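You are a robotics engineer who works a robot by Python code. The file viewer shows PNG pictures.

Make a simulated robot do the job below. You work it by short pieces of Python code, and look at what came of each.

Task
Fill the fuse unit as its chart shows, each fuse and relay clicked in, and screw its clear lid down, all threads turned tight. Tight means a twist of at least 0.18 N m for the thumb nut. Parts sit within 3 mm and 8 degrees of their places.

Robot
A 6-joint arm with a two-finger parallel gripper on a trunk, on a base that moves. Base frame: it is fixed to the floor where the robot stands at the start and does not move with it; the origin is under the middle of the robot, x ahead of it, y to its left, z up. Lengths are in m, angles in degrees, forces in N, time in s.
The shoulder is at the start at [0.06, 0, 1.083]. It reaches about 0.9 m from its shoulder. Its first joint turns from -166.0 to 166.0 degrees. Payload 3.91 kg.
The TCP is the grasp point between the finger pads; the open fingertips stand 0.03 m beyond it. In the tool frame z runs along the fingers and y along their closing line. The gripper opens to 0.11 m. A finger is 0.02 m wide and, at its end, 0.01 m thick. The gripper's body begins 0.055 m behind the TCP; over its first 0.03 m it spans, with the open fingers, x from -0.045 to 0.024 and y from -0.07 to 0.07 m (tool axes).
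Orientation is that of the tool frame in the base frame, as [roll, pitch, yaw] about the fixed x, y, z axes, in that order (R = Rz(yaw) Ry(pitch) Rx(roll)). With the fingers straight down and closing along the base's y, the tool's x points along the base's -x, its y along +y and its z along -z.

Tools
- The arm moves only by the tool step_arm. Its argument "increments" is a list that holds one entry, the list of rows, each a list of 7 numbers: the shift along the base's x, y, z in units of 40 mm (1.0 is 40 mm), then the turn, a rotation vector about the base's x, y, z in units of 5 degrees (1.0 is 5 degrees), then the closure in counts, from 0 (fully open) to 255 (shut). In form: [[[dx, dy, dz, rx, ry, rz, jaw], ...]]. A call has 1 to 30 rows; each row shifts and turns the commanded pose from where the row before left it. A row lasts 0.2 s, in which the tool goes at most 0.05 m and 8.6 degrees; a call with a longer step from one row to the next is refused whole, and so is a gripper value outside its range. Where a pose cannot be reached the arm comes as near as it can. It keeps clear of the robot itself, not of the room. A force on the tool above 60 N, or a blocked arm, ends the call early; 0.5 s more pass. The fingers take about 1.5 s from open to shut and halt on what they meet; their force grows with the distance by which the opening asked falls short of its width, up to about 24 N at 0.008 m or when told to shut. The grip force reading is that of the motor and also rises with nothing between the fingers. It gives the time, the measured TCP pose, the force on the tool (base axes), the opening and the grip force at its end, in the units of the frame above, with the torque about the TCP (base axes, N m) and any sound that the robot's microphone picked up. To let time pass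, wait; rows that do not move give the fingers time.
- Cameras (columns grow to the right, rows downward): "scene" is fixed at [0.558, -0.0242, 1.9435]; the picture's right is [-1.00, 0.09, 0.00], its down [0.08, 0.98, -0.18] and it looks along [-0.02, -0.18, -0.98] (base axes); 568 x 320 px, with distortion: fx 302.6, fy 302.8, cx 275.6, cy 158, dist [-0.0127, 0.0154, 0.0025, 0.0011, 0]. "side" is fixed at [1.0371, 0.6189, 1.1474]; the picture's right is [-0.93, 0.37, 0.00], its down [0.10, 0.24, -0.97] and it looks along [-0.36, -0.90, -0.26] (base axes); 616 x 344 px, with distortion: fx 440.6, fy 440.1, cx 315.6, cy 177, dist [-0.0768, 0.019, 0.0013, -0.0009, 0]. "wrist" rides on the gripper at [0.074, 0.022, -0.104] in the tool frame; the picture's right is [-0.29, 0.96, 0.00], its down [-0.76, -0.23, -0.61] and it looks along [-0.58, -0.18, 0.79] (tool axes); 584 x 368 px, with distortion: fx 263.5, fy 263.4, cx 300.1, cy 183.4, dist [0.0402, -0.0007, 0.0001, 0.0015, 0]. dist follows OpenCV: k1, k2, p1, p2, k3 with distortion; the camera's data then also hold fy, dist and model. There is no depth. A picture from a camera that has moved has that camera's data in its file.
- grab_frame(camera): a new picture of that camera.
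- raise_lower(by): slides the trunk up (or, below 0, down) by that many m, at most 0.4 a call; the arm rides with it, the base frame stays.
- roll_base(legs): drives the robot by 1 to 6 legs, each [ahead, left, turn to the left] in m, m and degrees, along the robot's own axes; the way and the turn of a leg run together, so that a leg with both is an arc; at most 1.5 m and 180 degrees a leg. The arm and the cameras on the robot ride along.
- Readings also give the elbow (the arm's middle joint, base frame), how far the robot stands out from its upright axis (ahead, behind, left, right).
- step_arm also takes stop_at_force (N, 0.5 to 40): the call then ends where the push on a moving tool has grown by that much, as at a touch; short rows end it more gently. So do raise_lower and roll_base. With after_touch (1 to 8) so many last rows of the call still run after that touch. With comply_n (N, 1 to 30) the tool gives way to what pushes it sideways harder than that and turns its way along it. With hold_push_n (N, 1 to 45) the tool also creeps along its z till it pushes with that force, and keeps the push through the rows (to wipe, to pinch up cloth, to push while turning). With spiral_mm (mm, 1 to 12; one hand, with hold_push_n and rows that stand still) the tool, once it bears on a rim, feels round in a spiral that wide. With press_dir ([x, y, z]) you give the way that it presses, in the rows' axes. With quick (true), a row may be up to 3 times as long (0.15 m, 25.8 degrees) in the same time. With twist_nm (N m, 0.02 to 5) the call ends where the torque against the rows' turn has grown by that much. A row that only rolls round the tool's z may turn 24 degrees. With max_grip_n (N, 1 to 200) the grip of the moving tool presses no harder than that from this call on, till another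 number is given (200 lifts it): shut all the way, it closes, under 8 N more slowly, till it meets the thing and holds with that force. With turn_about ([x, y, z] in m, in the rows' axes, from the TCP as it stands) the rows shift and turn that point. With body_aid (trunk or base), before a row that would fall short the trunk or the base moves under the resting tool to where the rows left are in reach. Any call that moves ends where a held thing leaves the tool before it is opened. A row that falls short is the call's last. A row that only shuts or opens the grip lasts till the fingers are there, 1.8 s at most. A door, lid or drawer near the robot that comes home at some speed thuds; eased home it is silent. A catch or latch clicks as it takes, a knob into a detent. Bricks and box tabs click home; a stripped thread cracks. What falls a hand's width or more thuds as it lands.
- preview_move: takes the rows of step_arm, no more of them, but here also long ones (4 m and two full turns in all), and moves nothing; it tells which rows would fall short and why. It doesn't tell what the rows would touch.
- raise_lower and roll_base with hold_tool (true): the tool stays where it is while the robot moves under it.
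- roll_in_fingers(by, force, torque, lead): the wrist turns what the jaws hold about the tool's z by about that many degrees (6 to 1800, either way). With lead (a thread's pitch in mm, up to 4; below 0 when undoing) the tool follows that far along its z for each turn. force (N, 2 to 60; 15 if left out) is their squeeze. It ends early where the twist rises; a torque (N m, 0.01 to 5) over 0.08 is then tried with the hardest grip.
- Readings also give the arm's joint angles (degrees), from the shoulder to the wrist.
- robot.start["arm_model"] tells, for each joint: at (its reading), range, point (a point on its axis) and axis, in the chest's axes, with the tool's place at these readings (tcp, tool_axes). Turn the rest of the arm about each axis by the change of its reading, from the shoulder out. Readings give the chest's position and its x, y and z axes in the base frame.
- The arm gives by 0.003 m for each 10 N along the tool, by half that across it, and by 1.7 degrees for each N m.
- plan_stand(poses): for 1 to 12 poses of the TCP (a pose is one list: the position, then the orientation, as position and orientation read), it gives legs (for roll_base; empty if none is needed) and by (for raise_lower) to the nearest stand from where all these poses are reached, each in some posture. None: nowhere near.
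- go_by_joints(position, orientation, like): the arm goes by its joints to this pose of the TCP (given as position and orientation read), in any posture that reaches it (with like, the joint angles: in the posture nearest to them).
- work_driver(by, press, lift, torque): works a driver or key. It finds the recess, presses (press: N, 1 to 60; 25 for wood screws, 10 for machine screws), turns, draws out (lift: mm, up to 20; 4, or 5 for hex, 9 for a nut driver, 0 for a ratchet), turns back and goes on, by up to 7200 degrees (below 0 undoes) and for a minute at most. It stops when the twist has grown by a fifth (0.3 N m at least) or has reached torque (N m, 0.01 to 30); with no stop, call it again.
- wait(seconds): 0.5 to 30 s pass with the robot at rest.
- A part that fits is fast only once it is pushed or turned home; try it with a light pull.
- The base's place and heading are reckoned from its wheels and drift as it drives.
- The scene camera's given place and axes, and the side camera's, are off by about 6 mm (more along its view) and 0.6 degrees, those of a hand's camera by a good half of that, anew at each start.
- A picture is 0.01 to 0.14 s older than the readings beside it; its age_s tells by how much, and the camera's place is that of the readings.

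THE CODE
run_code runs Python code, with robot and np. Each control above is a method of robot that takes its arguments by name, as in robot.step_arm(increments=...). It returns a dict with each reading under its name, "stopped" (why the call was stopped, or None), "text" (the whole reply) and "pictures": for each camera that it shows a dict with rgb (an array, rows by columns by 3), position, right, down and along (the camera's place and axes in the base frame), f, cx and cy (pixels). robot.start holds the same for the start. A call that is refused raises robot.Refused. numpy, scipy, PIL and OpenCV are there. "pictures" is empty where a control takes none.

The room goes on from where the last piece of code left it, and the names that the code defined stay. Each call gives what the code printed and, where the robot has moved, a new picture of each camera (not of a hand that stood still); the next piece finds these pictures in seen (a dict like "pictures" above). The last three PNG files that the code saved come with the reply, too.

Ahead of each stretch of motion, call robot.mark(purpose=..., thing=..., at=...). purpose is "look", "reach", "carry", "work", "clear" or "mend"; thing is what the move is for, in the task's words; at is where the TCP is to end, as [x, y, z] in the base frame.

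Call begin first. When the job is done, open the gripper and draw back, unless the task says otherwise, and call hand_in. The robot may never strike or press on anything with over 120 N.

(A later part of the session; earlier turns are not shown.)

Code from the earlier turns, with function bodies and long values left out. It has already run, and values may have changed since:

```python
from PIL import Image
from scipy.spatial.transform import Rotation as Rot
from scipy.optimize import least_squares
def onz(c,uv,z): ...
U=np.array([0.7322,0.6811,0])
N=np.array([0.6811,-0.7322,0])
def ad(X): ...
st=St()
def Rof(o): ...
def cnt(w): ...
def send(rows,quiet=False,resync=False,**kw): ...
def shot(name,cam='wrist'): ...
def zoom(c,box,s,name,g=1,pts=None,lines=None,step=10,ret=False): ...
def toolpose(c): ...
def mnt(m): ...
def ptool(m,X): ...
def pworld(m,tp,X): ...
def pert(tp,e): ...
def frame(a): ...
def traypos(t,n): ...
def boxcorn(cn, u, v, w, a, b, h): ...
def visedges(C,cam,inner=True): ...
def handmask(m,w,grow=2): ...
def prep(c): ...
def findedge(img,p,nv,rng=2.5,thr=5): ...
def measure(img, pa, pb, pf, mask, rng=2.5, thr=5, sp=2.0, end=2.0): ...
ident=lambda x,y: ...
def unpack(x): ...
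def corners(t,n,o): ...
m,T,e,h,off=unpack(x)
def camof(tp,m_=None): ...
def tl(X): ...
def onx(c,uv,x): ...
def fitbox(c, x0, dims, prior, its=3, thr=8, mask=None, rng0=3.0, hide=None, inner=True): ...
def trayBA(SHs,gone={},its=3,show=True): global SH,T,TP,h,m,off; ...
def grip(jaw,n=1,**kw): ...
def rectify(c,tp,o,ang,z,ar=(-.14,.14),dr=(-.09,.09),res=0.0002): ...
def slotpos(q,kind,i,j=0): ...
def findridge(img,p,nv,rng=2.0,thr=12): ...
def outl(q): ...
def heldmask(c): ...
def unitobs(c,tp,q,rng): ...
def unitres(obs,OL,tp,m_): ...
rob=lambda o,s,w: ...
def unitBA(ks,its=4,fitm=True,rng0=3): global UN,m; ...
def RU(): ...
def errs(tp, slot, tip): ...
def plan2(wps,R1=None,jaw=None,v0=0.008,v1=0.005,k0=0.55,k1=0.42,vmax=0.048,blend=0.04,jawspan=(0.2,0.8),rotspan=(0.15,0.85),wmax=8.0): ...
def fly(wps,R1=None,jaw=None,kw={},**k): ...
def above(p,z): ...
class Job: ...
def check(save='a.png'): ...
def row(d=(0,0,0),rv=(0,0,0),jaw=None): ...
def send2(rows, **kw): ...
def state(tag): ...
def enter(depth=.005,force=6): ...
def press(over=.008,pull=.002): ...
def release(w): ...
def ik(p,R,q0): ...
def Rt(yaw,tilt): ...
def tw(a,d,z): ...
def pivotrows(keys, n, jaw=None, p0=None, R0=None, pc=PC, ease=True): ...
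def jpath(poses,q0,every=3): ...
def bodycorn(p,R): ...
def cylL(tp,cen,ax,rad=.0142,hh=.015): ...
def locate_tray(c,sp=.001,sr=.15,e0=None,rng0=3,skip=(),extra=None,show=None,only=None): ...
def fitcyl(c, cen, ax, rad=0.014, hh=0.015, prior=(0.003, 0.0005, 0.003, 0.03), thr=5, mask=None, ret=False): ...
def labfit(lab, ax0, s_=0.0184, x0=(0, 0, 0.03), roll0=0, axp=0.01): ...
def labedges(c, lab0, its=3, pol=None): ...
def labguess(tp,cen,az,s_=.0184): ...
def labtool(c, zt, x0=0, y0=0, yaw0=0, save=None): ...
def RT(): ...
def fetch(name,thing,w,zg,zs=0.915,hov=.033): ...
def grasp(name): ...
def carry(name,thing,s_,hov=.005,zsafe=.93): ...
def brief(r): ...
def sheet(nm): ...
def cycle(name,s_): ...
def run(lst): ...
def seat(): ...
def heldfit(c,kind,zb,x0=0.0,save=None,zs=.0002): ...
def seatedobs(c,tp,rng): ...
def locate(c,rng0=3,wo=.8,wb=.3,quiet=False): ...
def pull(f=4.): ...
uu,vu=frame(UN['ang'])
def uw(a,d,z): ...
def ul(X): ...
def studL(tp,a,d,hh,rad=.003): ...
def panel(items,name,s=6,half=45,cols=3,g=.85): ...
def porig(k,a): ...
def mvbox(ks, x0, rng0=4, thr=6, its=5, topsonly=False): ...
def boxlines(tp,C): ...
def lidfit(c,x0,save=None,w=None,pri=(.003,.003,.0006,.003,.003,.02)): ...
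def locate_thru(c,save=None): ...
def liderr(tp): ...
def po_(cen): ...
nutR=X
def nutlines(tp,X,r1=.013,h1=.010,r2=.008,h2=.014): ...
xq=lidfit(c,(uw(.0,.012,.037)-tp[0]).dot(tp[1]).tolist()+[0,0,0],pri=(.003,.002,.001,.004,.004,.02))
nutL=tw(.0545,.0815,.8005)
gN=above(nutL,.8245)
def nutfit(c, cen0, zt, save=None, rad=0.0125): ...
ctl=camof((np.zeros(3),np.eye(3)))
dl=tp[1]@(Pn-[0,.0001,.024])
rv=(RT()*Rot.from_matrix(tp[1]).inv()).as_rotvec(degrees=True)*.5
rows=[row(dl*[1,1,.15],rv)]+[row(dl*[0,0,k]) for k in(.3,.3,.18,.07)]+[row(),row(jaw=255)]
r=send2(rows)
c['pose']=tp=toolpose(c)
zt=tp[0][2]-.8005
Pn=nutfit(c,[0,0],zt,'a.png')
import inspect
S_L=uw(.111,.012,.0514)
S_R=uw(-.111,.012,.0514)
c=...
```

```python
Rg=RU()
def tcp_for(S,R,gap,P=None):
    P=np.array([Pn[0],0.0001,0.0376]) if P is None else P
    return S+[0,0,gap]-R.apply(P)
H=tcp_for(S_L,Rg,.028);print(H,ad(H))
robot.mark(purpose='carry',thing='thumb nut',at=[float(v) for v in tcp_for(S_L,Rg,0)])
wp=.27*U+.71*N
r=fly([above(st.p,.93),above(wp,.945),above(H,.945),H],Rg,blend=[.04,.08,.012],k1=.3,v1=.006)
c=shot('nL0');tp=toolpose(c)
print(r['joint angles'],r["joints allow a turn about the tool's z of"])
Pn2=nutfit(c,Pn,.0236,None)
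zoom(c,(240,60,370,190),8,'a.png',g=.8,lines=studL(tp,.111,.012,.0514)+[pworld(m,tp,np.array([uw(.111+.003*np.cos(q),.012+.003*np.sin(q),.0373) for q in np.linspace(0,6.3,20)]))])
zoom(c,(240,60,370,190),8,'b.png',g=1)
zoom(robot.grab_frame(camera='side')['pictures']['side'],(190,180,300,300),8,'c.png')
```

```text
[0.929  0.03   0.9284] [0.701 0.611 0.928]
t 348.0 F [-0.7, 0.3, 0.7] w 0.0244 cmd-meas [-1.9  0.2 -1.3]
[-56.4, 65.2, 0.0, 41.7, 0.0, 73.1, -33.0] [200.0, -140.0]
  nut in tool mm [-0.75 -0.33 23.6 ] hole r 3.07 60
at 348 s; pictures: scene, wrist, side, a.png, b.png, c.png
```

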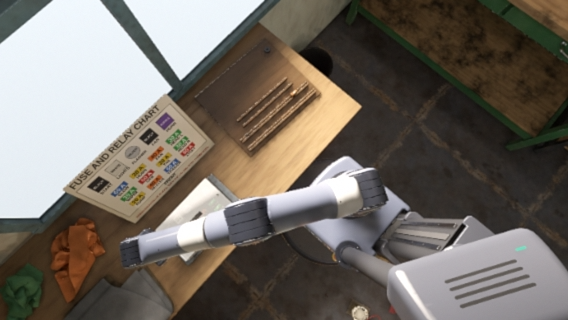

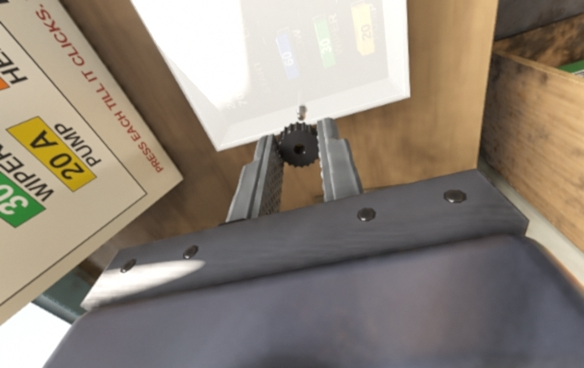

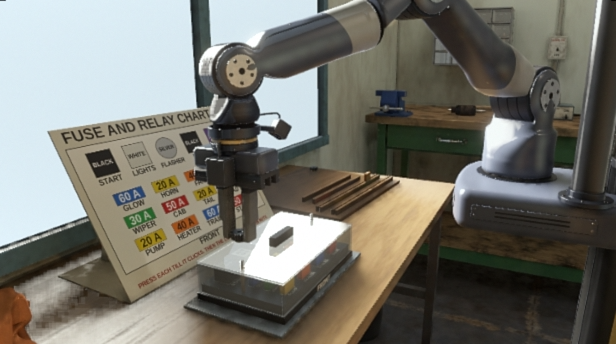

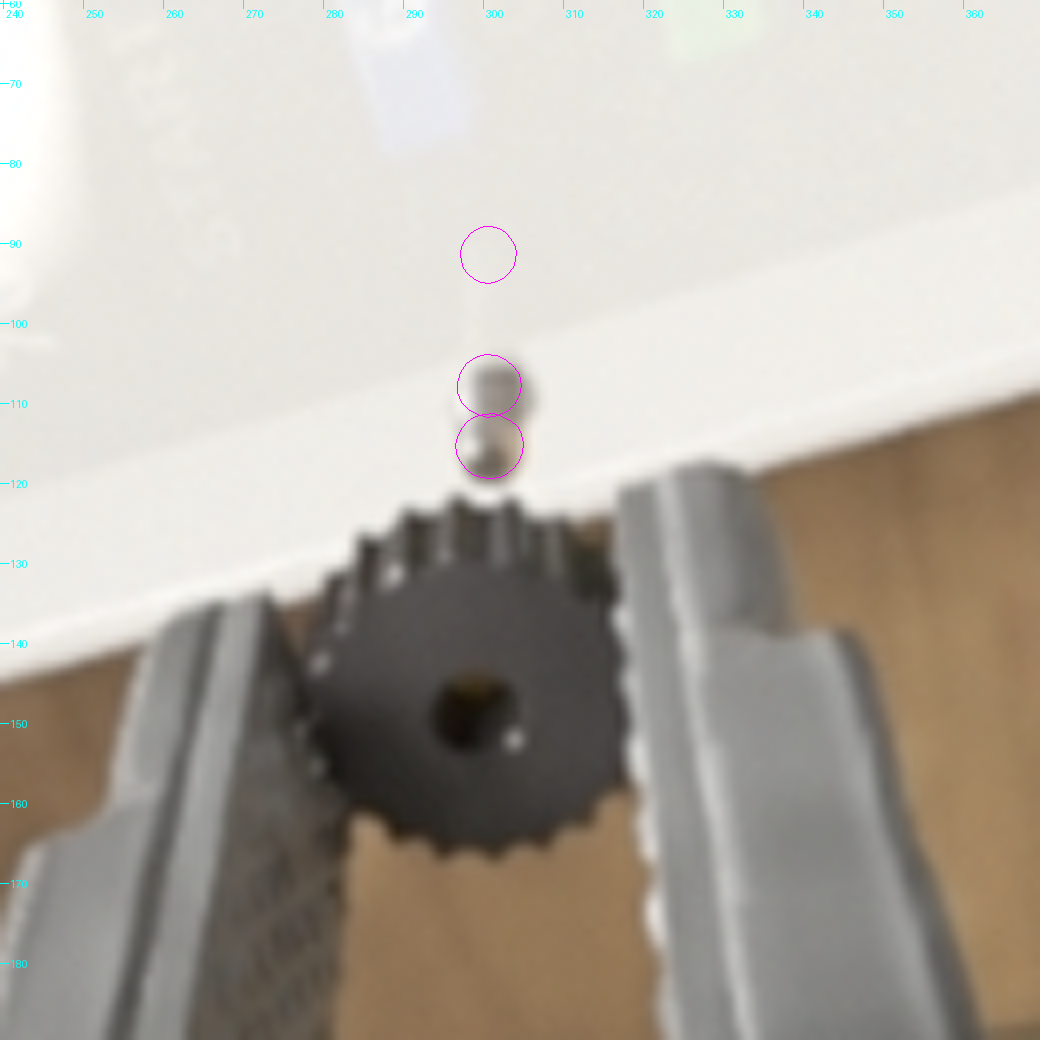

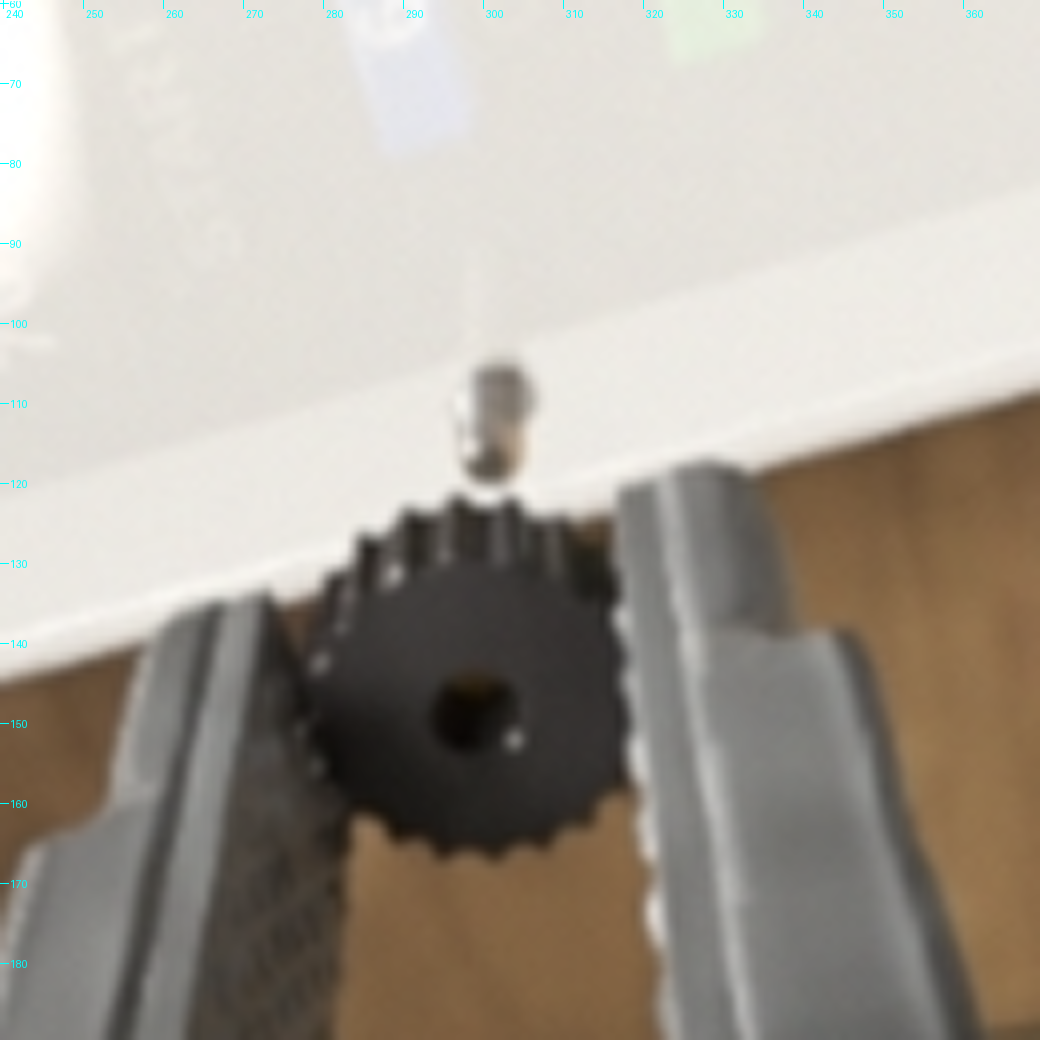

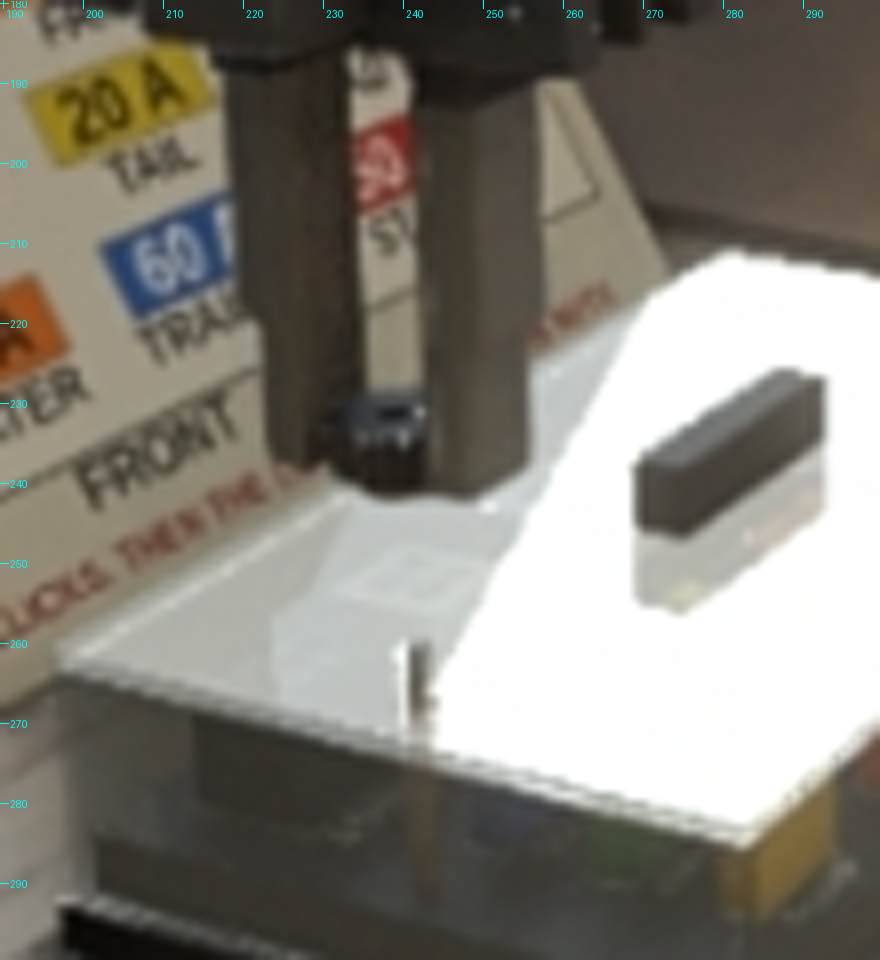

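```python
tp=toolpose(c);print('stud in tool',np.round((S_L-tp[0])@tp[1]*1e3,2))
tp2=locate_thru(c,'a.png');print('stud in tool (thru)',np.round((S_L-tp2[0])@tp2[1]*1e3,2))
for t_ in(tp,tp2): print(pworld(m,t_,S_L), 'tool z axis',np.round(np.degrees(t_[1][:2,2]),2),'nut->stud world',np.round((S_L-(t_[0]+t_[1]@np.r_[Pn2[:2],.0376]))*1e3,2))
zoom(c,(285,95,320,130),24,'b.png',lines=studL(tp2,.111,.012,.0514),step=5)
print(c['rgb'][112:123,293:309].mean(2).astype(int))
```

```text
stud in tool [ 0.6  1.4 67.8]
  thru n 158 res 0.19 e [-0.5   0.08 -0.29 -0.19 -0.07 -0.32]
stud in tool (thru) [ 0.27  1.01 67.5 ]
[300.7655 115.3612] tool z axis [-0.08  0.04] nut->stud world [ -2.19   0.39 -30.19]
[300.3775 116.0942] tool z axis [-0.08  0.03] nut->stud world [ -1.69   0.32 -29.9 ]
[[232 232 232 223 215 212 174 142 133 131 126 134 171 209 230 233]
 [232 233 234 223 201 202 166 136 133 135 140 150 189 224 234 234]
 [233 232 234 225 203 204 169 136 126 133 144 158 195 229 233 231]
 [232 233 234 228 213 223 191 137 115 123 140 160 193 229 234 234]
 [234 234 234 229 215 215 180 120  94 102 128 157 195 228 233 233]
 [234 234 233 230 205 171 135  98  83  89 117 155 199 228 233 232]
 [233 234 234 234 210 149 102  87  82  89 121 167 214 232 234 233]
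 [234 233 233 235 224 180 128 104 100 110 149 195 229 234 233 234]
 [233 234 234 230 226 213 185 166 159 165 190 222 238 238 237 237]
 [235 234 223 197 187 207 220 223 219 205 201 216 234 241 236 234]
 [230 224 190 138 110 148 196 216 213 181 138 148 202 231 234 232]]
at 348 s; pictures: a.png, b.png
```

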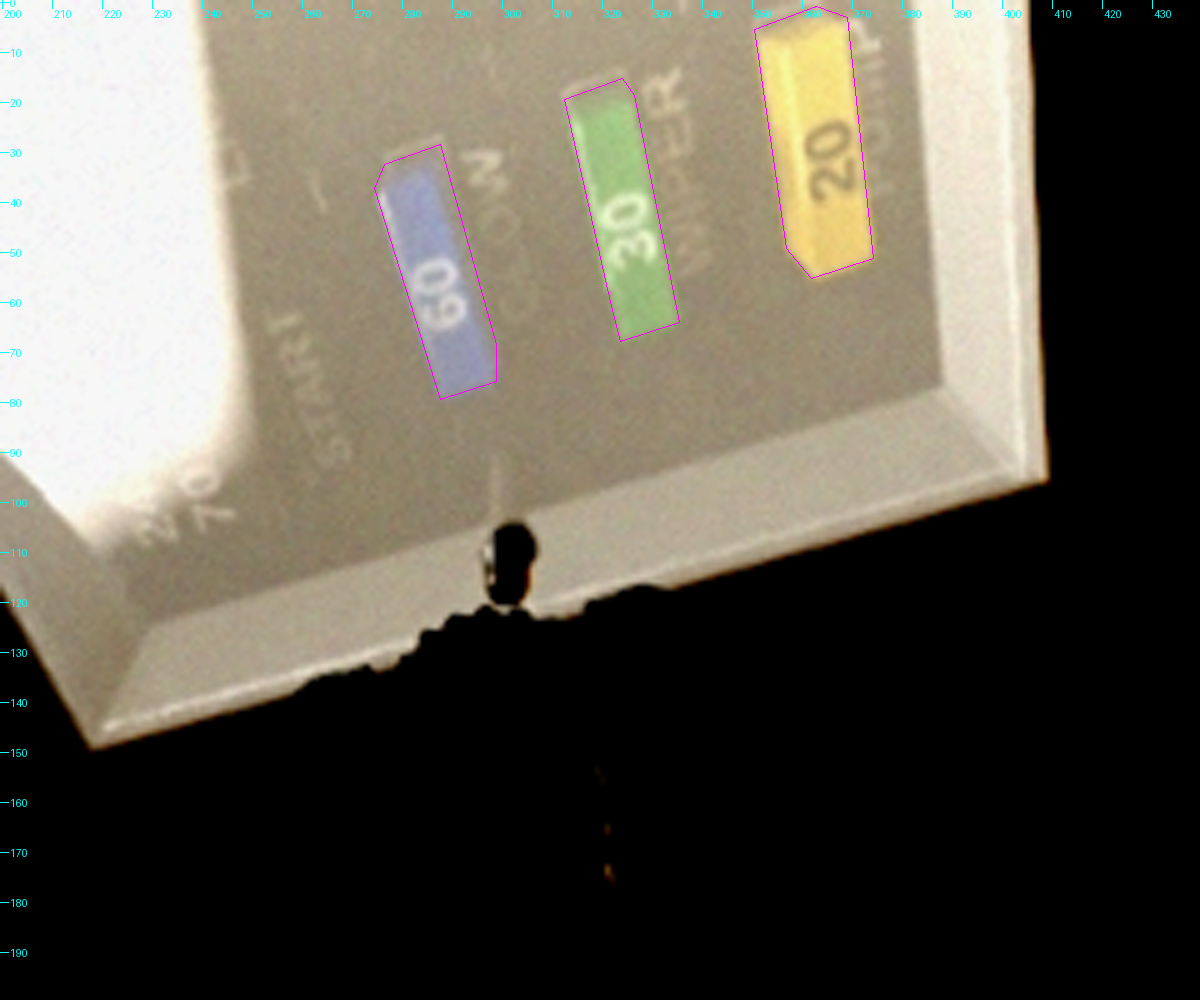

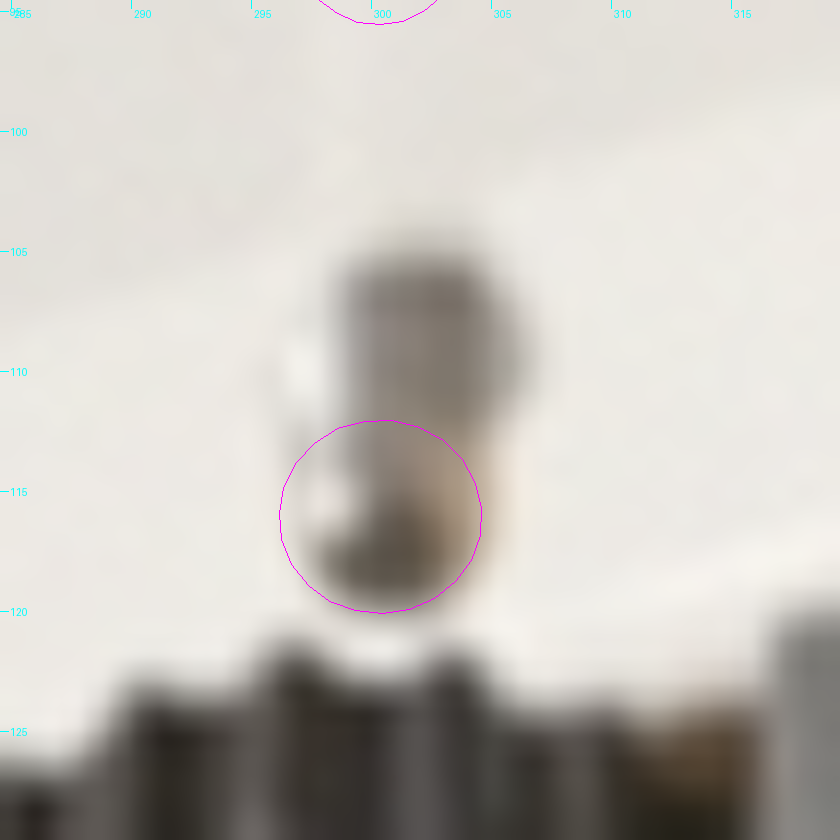

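```python
d=np.array([-.00185,.0003,0])
p_h=np.array(st.r['position']);print(p_h)
rows=[row(d*.6+[0,0,-.005]),row(d*.4+[0,0,-.005])]+[row((0,0,-.005))]*3+[row((0,0,-.003))]+[row((0,0,-.0015))]*9
r=send2(rows,stop_at_force=4)
print(r['position'],r['orientation'],r['moment'],np.round((np.array(r['position'])-p_h)*1e3,1));print(r['text'][:300])
c=shot('nL1');Pn3=nutfit(c,Pn,.0236,'a.png')
zoom(robot.grab_frame(camera='side')['pictures']['side'],(200,220,280,300),11,'c.png')
```

```text
[0.9309 0.0298 0.9297]
t 351.5 F [3.4, -1.5, -0.2] w 0.0244 cmd-meas [-2.4 -0.6 -3.9] stopped in row 15: the force on the tool
[0.9296, 0.0309, 0.8908] [-179.9, 0.0, -137.7] [0.0, -0.12, 0.0] [ -1.3   1.1 -38.9]
time_s: 351.5
position: [0.9296, 0.0309, 0.8908]
orientation: [-179.9, 0.0, -137.7]
wrist_force: [3.4, -1.5, -0.2]
moment: [0.0, -0.12, 0.0]
width: 0.0244
grasp_force: 24.2
joint angles: [-56.6, 68.0, 0.0, 43.1, -0.1, 68.6, -32.8]
elbow: [0.6275, -0.0188, 1.2458]
joints allow a turn about the tool's
  nut in tool mm [-0.55 -0.17 23.6 ] hole r 3.07 60
at 352 s; pictures: scene, wrist, side, a.png, c.png
```

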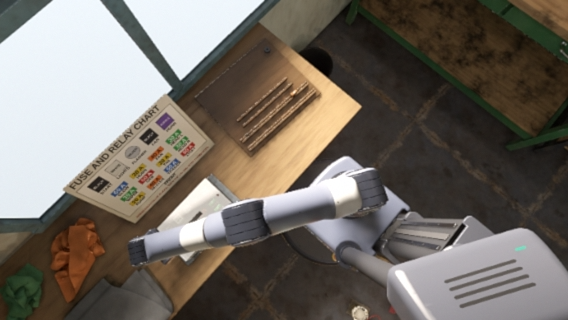

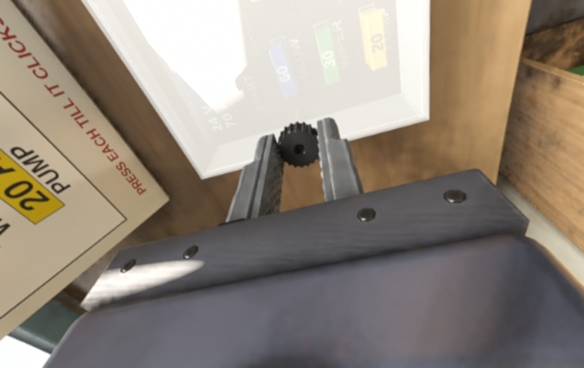

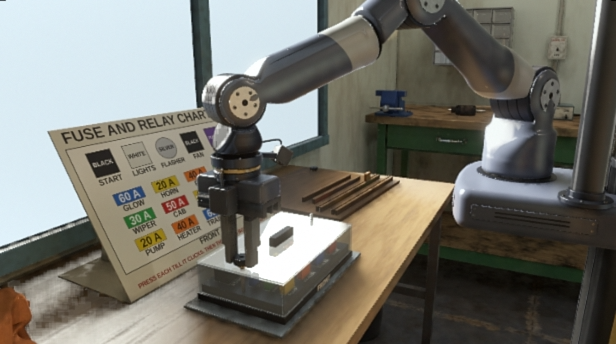

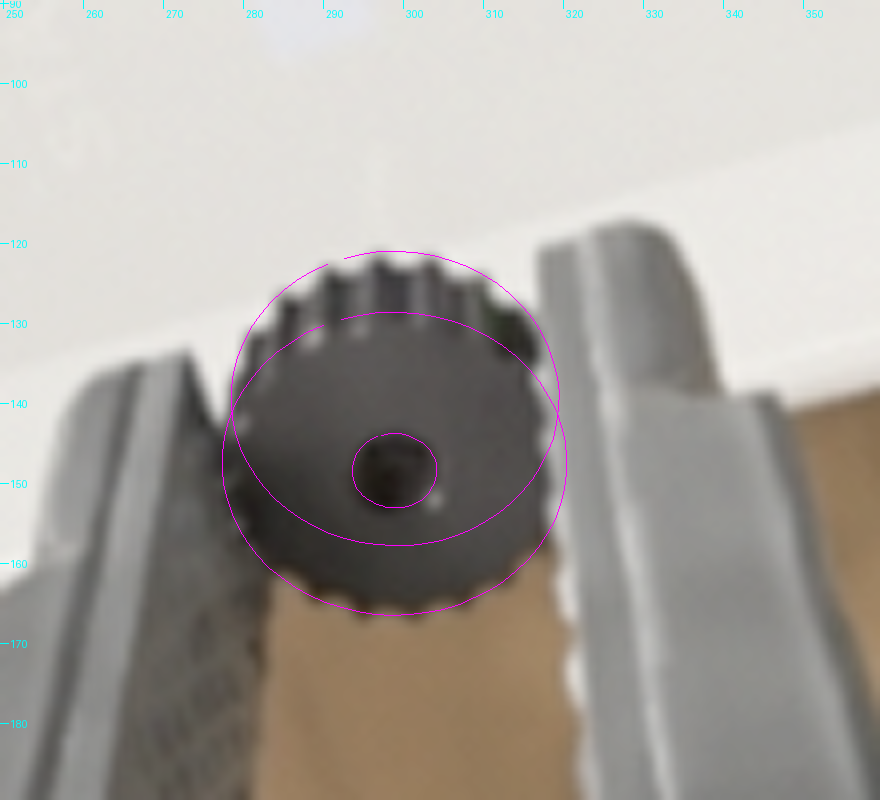

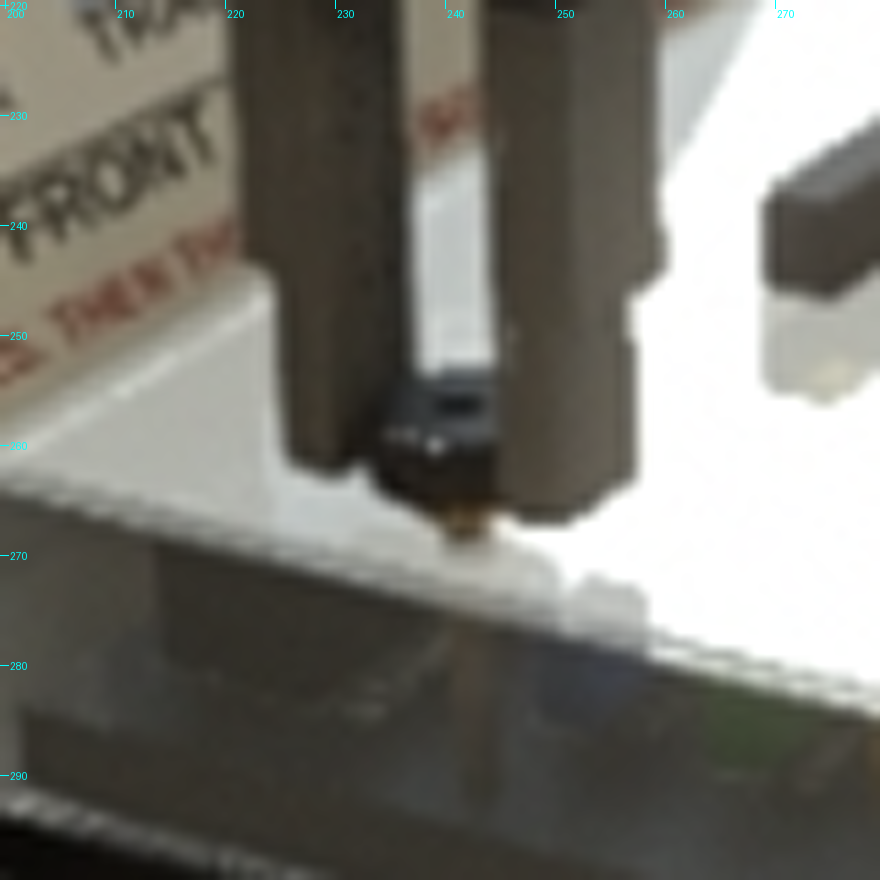

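```python
print(r['text'][300:])
robot.mark(purpose='work',thing='thumb nut',at=[float(v) for v in np.array(st.r['position'])-[0,0,.004]])
Rt=Rof(st.r['orientation']);ta=Rt.apply([-.0006,0,.03])
p_h=np.array(st.r['position'])
rows=[row((.0004,-.0002,0),(0,0,0)),row(rv=(0,0,-8))]+[row(rv=(0,0,-17))]*6
r=send(rows,hold_push_n=4,twist_nm=.25,turn_about=[float(v) for v in ta],resync=True)
print(r['text']);print(np.round((np.array(r['position'])-p_h)*1e3,1))
c=shot('nL2');Pn3=nutfit(c,Pn,.0236,'a.png')
zoom(robot.grab_frame(camera='side')['pictures']['side'],(200,220,280,300),11,'c.png')
```

```text
z of: [200.0, -140.0]
trunk travel left (down, up): [-0.523, 0.067]
robot x, y, heading: [0.2673, -0.0284, -47.2]
stands out: [0.464, 0.296, 0.58, 0.296]
chest position: [0.2692, -0.0276, 1.0833]
chest axes: [[0.68, -0.7332, -0.0008], [0.7332, 0.68, -0.0019], [0.0019, 0.0007, 1.0]]
stopped in row 15: the force on the tool changed by as much as was asked; the commanded pose now lies on the row's line, as far along as the tool got
t 353.6 F [0.6, -3.7, 4.2] w 0.0244 cmd-meas [-2.1 -0.6  0.4]
time_s: 353.6
position: [0.9297, 0.0307, 0.8904]
orientation: [-179.6, 0.1, 112.7]
wrist_force: [0.6, -3.7, 4.2]
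moment: [0.0, -0.21, 0.02]
width: 0.0244
grasp_force: 23.7
joint angles: [-56.6, 68.4, 0.0, 42.5, -0.2, 69.2, 76.9]
elbow: [0.6295, -0.0181, 1.2439]
joints allow a turn about the tool's z of: [90.0, -250.0]
trunk travel left (down, up): [-0.523, 0.067]
robot x, y, heading: [0.2673, -0.0284, -47.2]
stands out: [0.461, 0.296, 0.597, 0.296]
chest position: [0.2689, -0.0278, 1.0833]
chest axes: [[0.6799, -0.7333, -0.0008], [0.7333, 0.6799, -0.0015], [0.0017, 0.0005, 1.0]]
[ 0.1 -0.2 -0.4]
  nut in tool mm [-1.19 -0.15 23.6 ] hole r 3.15 53
at 354 s; pictures: scene, wrist, side, a.png, c.png
```

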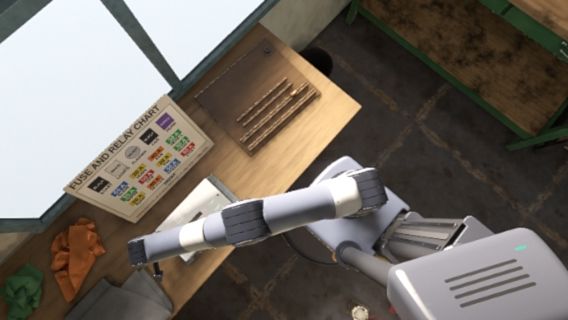

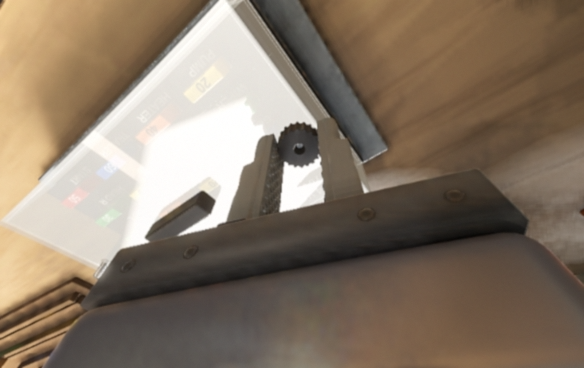

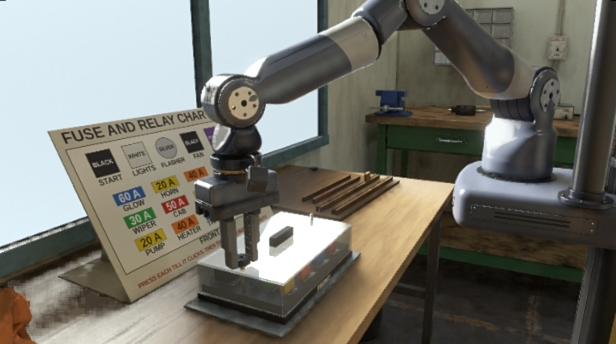

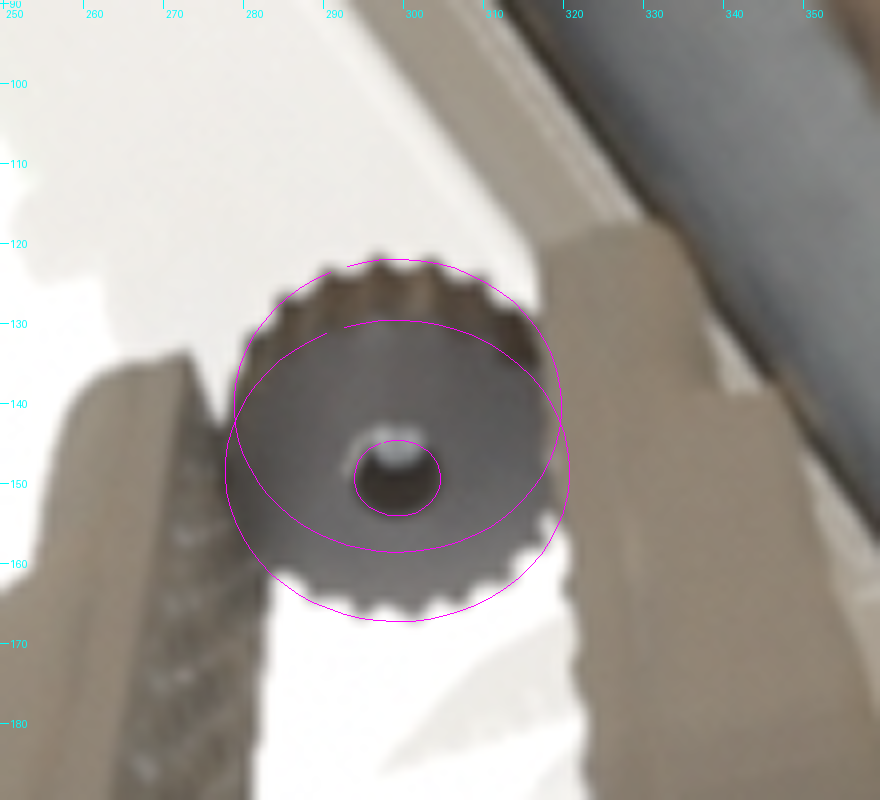

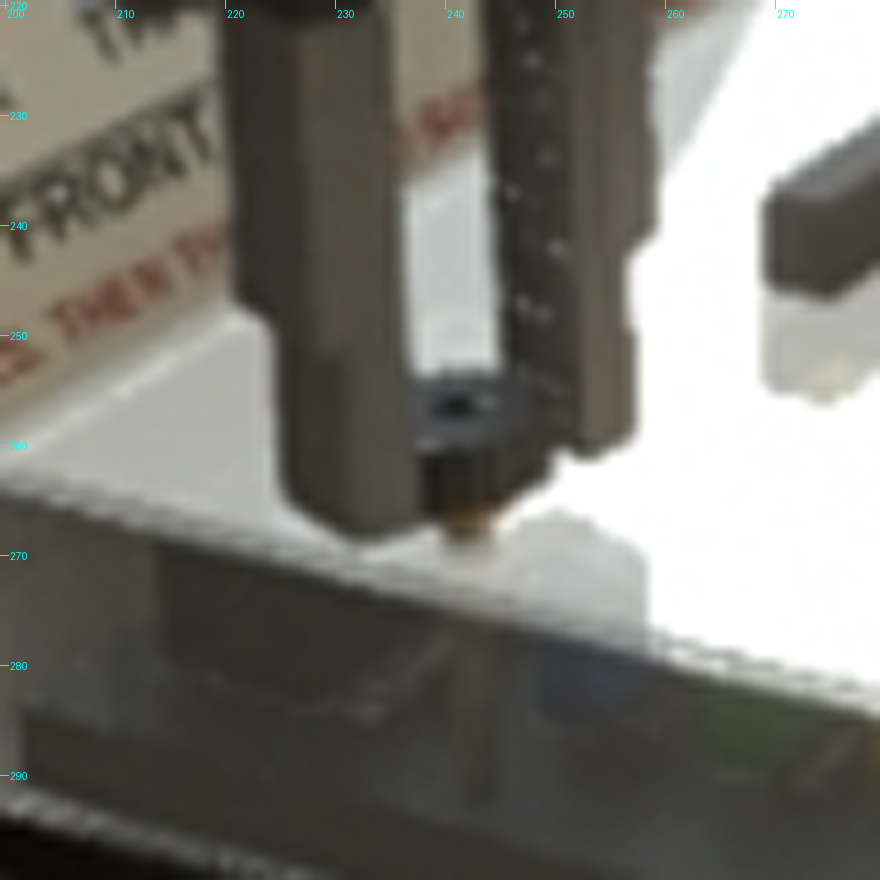

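```python
def sync(r,jaw=None):
    st.r=r;st.p=np.array(r['position']);st.R=Rof(r['orientation'])
    if jaw is not None: st.jaw=jaw
p_h=np.array(st.r['position'])
r=robot.roll_in_fingers(by=1800,force=15,torque=.27,lead=1.0);sync(r,cnt(r['width']))
print(r['text']);print(np.round((np.array(r['position'])-p_h)*1e3,1))
c=shot('nL3');zoom(c,(250,90,360,190),8,'a.png',g=.8)
zoom(robot.grab_frame(camera='side')['pictures']['side'],(200,220,280,300),11,'c.png')
```

```text
time_s: 419.0
position: [0.93, 0.0289, 0.8894]
orientation: [-179.8, -0.1, 42.4]
wrist_force: [-0.3, -0.4, -0.5]
mean force: [-0.13, -0.2, -0.19]
moment: [0.01, 0.03, 0.04]
width: 0.0388
grasp_force: 0.0
joint angles: [-56.3, 68.3, 0.0, 43.0, 0.4, 68.6, 146.6]
elbow: [0.6278, -0.0213, 1.2464]
trunk travel left (down, up): [-0.523, 0.067]
robot x, y, heading: [0.2673, -0.0284, -47.2]
stands out: [0.465, 0.296, 0.625, 0.296]
chest position: [0.269, -0.0275, 1.0833]
chest axes: [[0.68, -0.7332, -0.0006], [0.7332, 0.68, -0.0018], [0.0017, 0.0008, 1.0]]
fingers rolled: 1150.0
strokes: 7
[ 0.3 -1.8 -1. ]
at 419 s; pictures: scene, wrist, side, a.png, c.png
```

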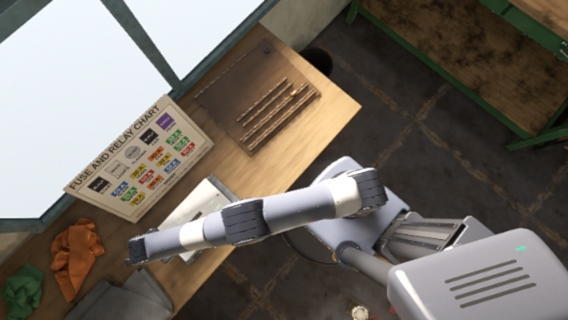

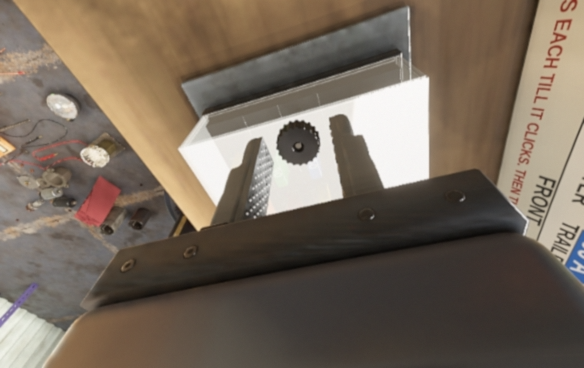

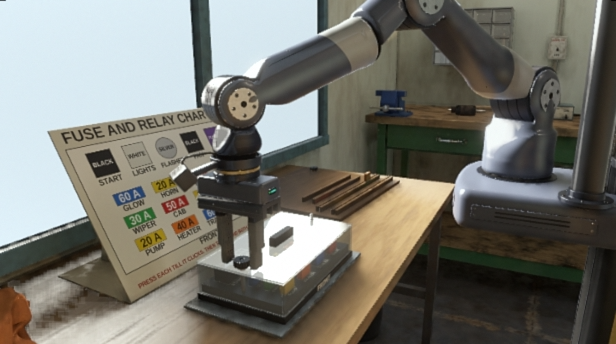

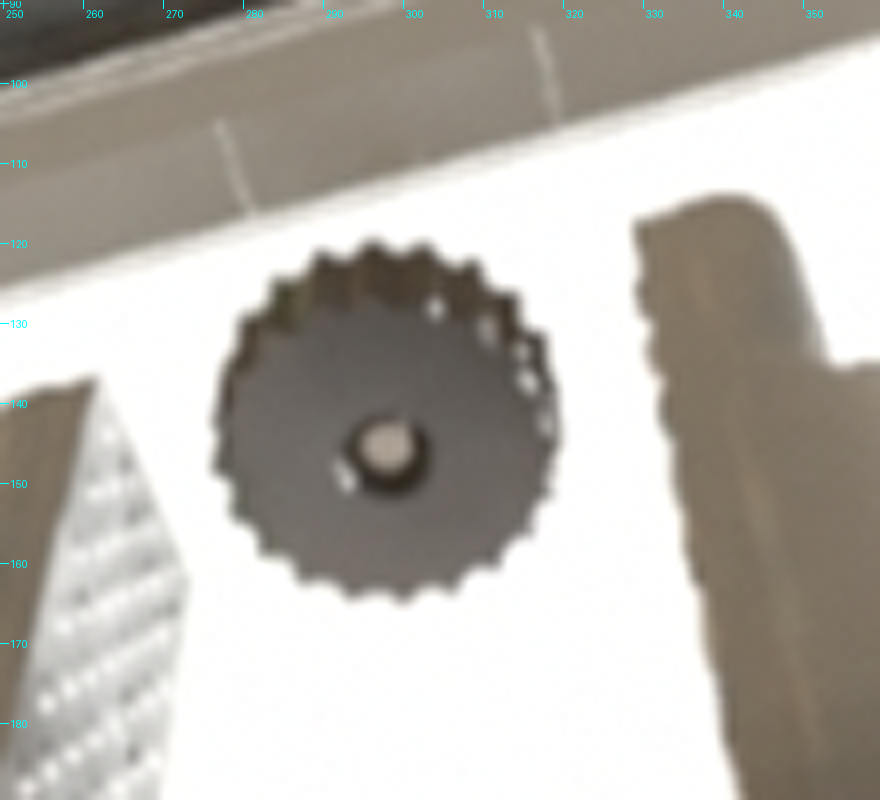

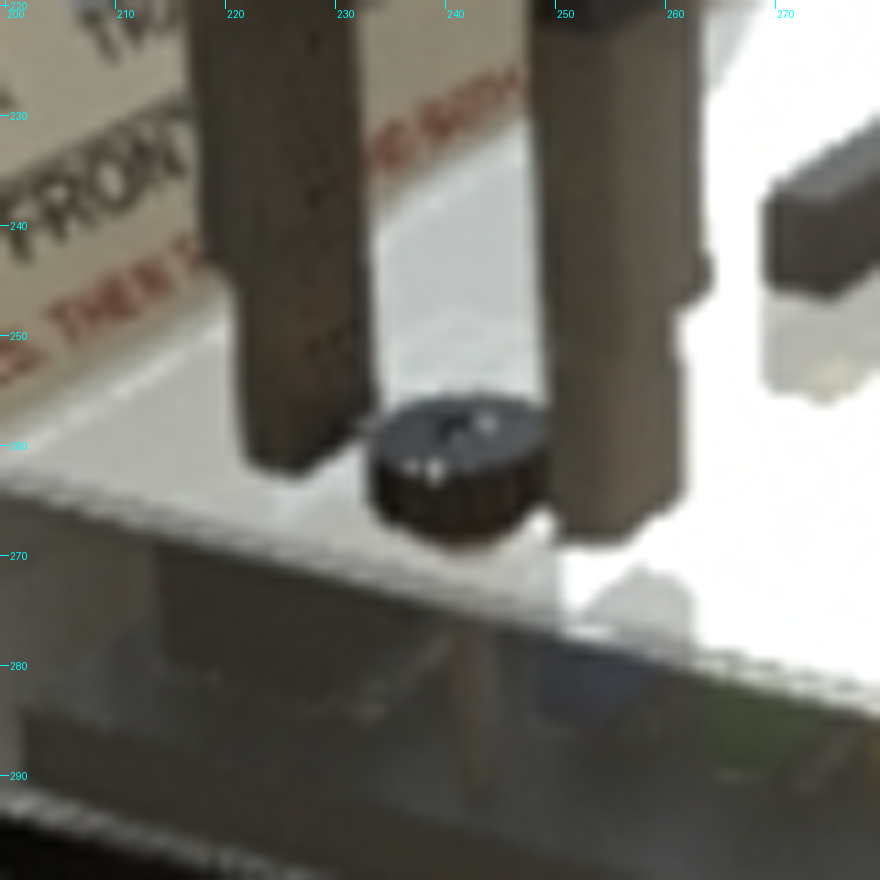

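```python
p_h=np.array(st.r['position'])
r=robot.roll_in_fingers(by=900,force=15,torque=.27,lead=1.0);sync(r,cnt(r['width']))
print(r['text']);print(np.round((np.array(r['position'])-p_h)*1e3,1))
c=shot('nL4');zoom(c,(250,90,360,190),8,'a.png',g=.8)
zoom(robot.grab_frame(camera='side')['pictures']['side'],(200,220,280,300),11,'c.png')
```

```text
time_s: 473.7
position: [0.9303, 0.0314, 0.888]
orientation: [-179.9, -0.9, 152.6]
wrist_force: [0.7, 0.0, -0.2]
mean force: [0.18, -0.24, 0.11]
moment: [0.02, 0.03, 0.02]
width: 0.0396
grasp_force: 0.1
joint angles: [-56.4, 68.8, 0.0, 41.8, 0.5, 70.0, 36.5]
elbow: [0.6296, -0.0196, 1.2423]
trunk travel left (down, up): [-0.523, 0.067]
robot x, y, heading: [0.2673, -0.0284, -47.2]
stands out: [0.465, 0.296, 0.589, 0.296]
chest position: [0.269, -0.0275, 1.0833]
chest axes: [[0.68, -0.7332, -0.0006], [0.7332, 0.68, -0.0018], [0.0017, 0.0008, 1.0]]
fingers rolled: 415.0
strokes: 7
stopped: the twist at the wrist rose to the torque asked for
[ 0.3  2.5 -1.4]
at 474 s; pictures: scene, wrist, side, a.png, c.png
```

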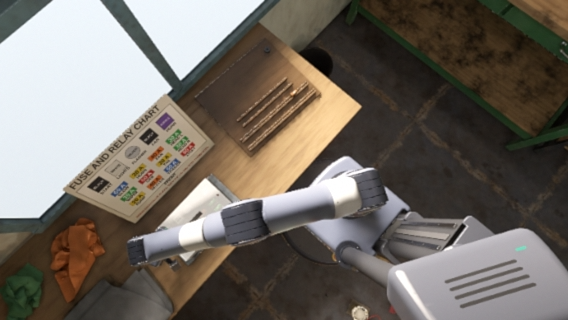

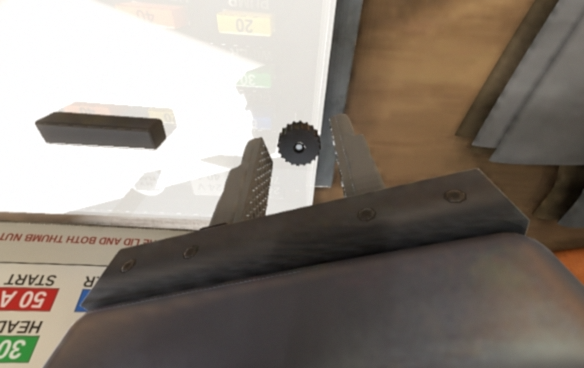

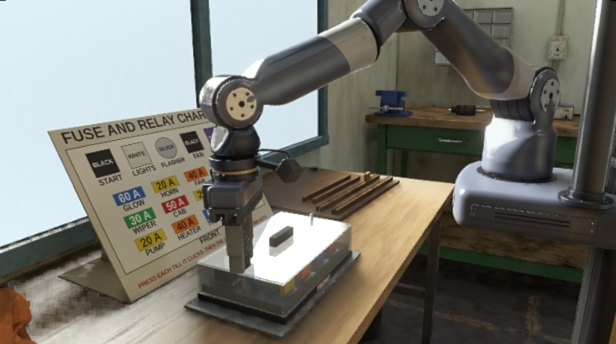

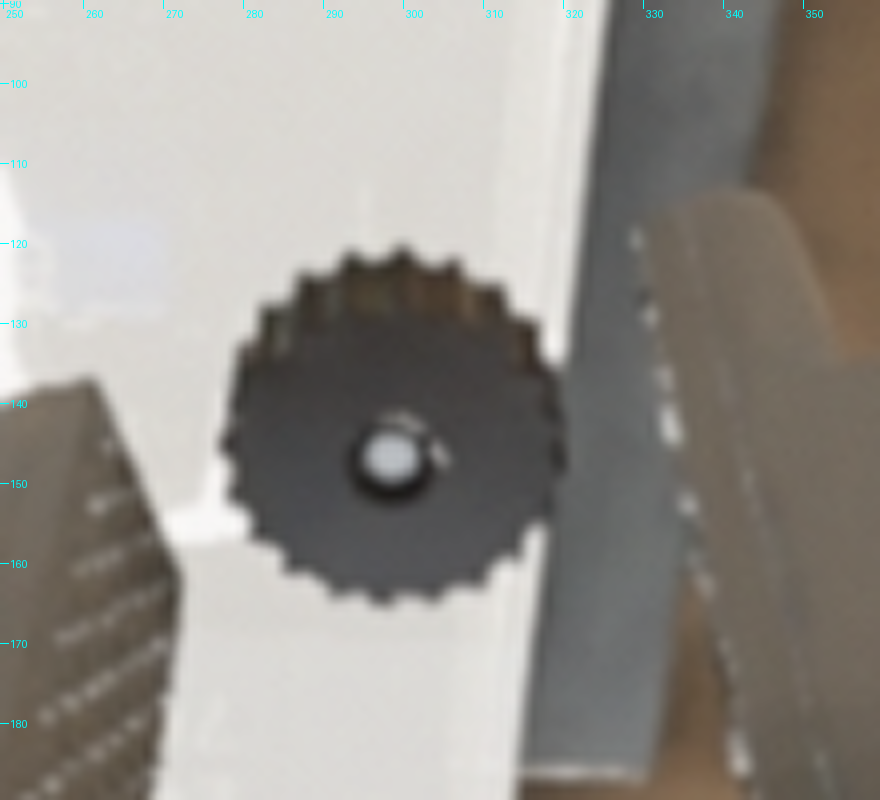

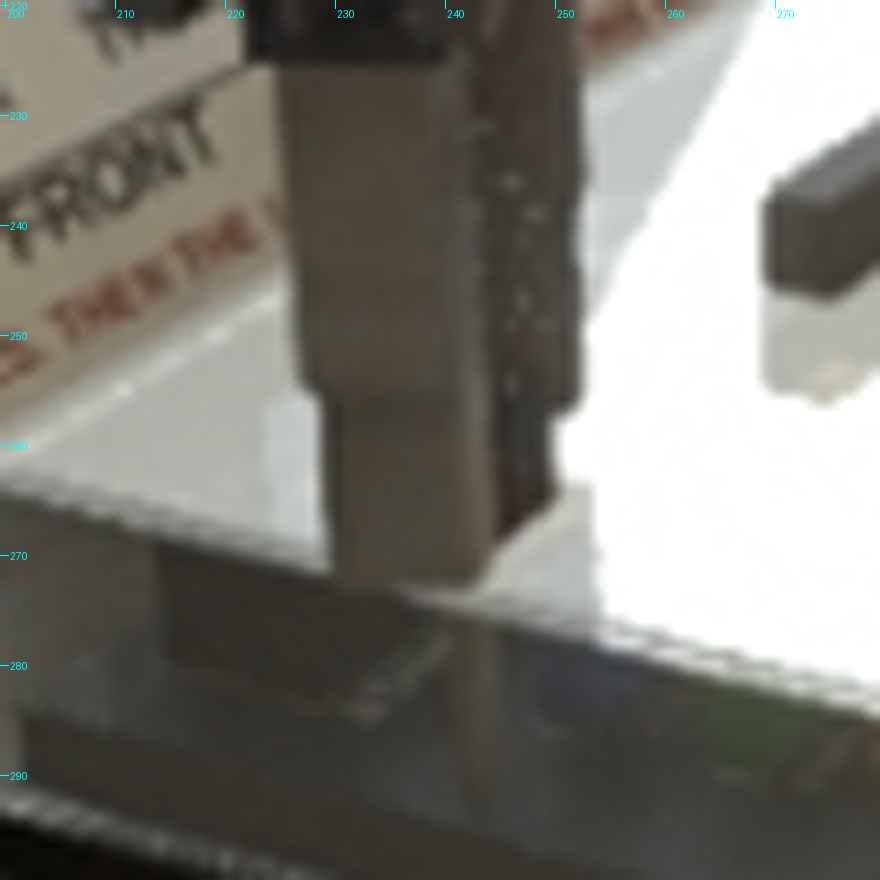

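```python
print(nutR,ad(nutR))
Rg=RT();G=above(nutR,.8245);H=above(G,.8505)-np.array([.0015,0,.001])
wp=.29*U+.69*N
wps=[above(st.p,.945),above(wp,.945),above(H,.92),H]
rows=plan2(wps,Rg,cnt(.044),blend=[.03,.15,.04],k1=.3,v1=.006);print(len(rows))
pv=robot.preview_move(increments=[rows]);print(pv['text'][:400])
```

```text
[ 0.5331 -0.7026  0.8004] [-0.088  0.878  0.8  ]
26
every row is in reach
at 474 s; pictures: scene, wrist, side
```

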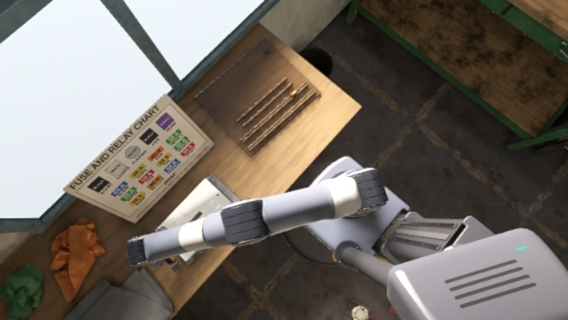

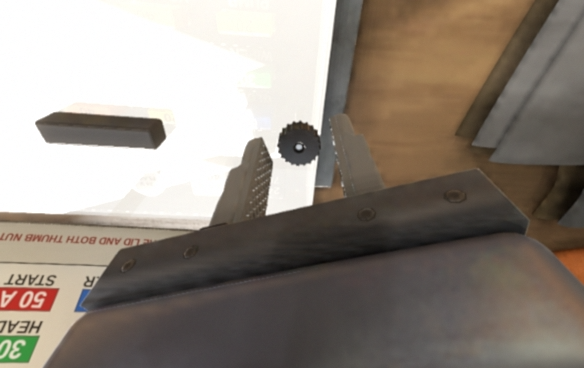

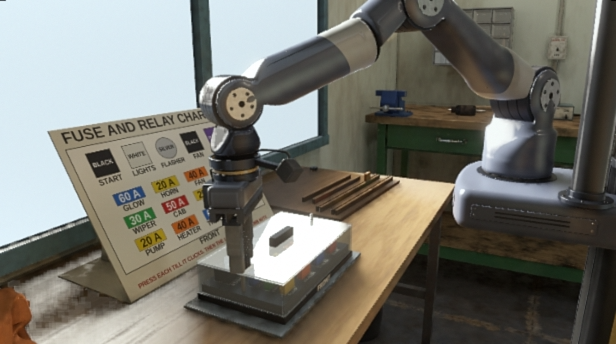

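```python
sc=robot.grab_frame(camera='scene')['pictures']['scene']
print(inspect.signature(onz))
try:
    for px in[(260,23),(361,106),(228,51),(186,88),(267,50)]:
        print(px,ad(onz(sc,px,.78)))
except Exception as e: print(e)
zoom(sc,(170,0,340,140),6,'a.png',g=.7)
```

```text
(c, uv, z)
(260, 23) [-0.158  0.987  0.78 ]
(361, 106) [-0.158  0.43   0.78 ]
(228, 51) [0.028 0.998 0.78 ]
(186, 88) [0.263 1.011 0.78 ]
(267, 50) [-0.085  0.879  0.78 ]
at 474 s; pictures: a.png
```

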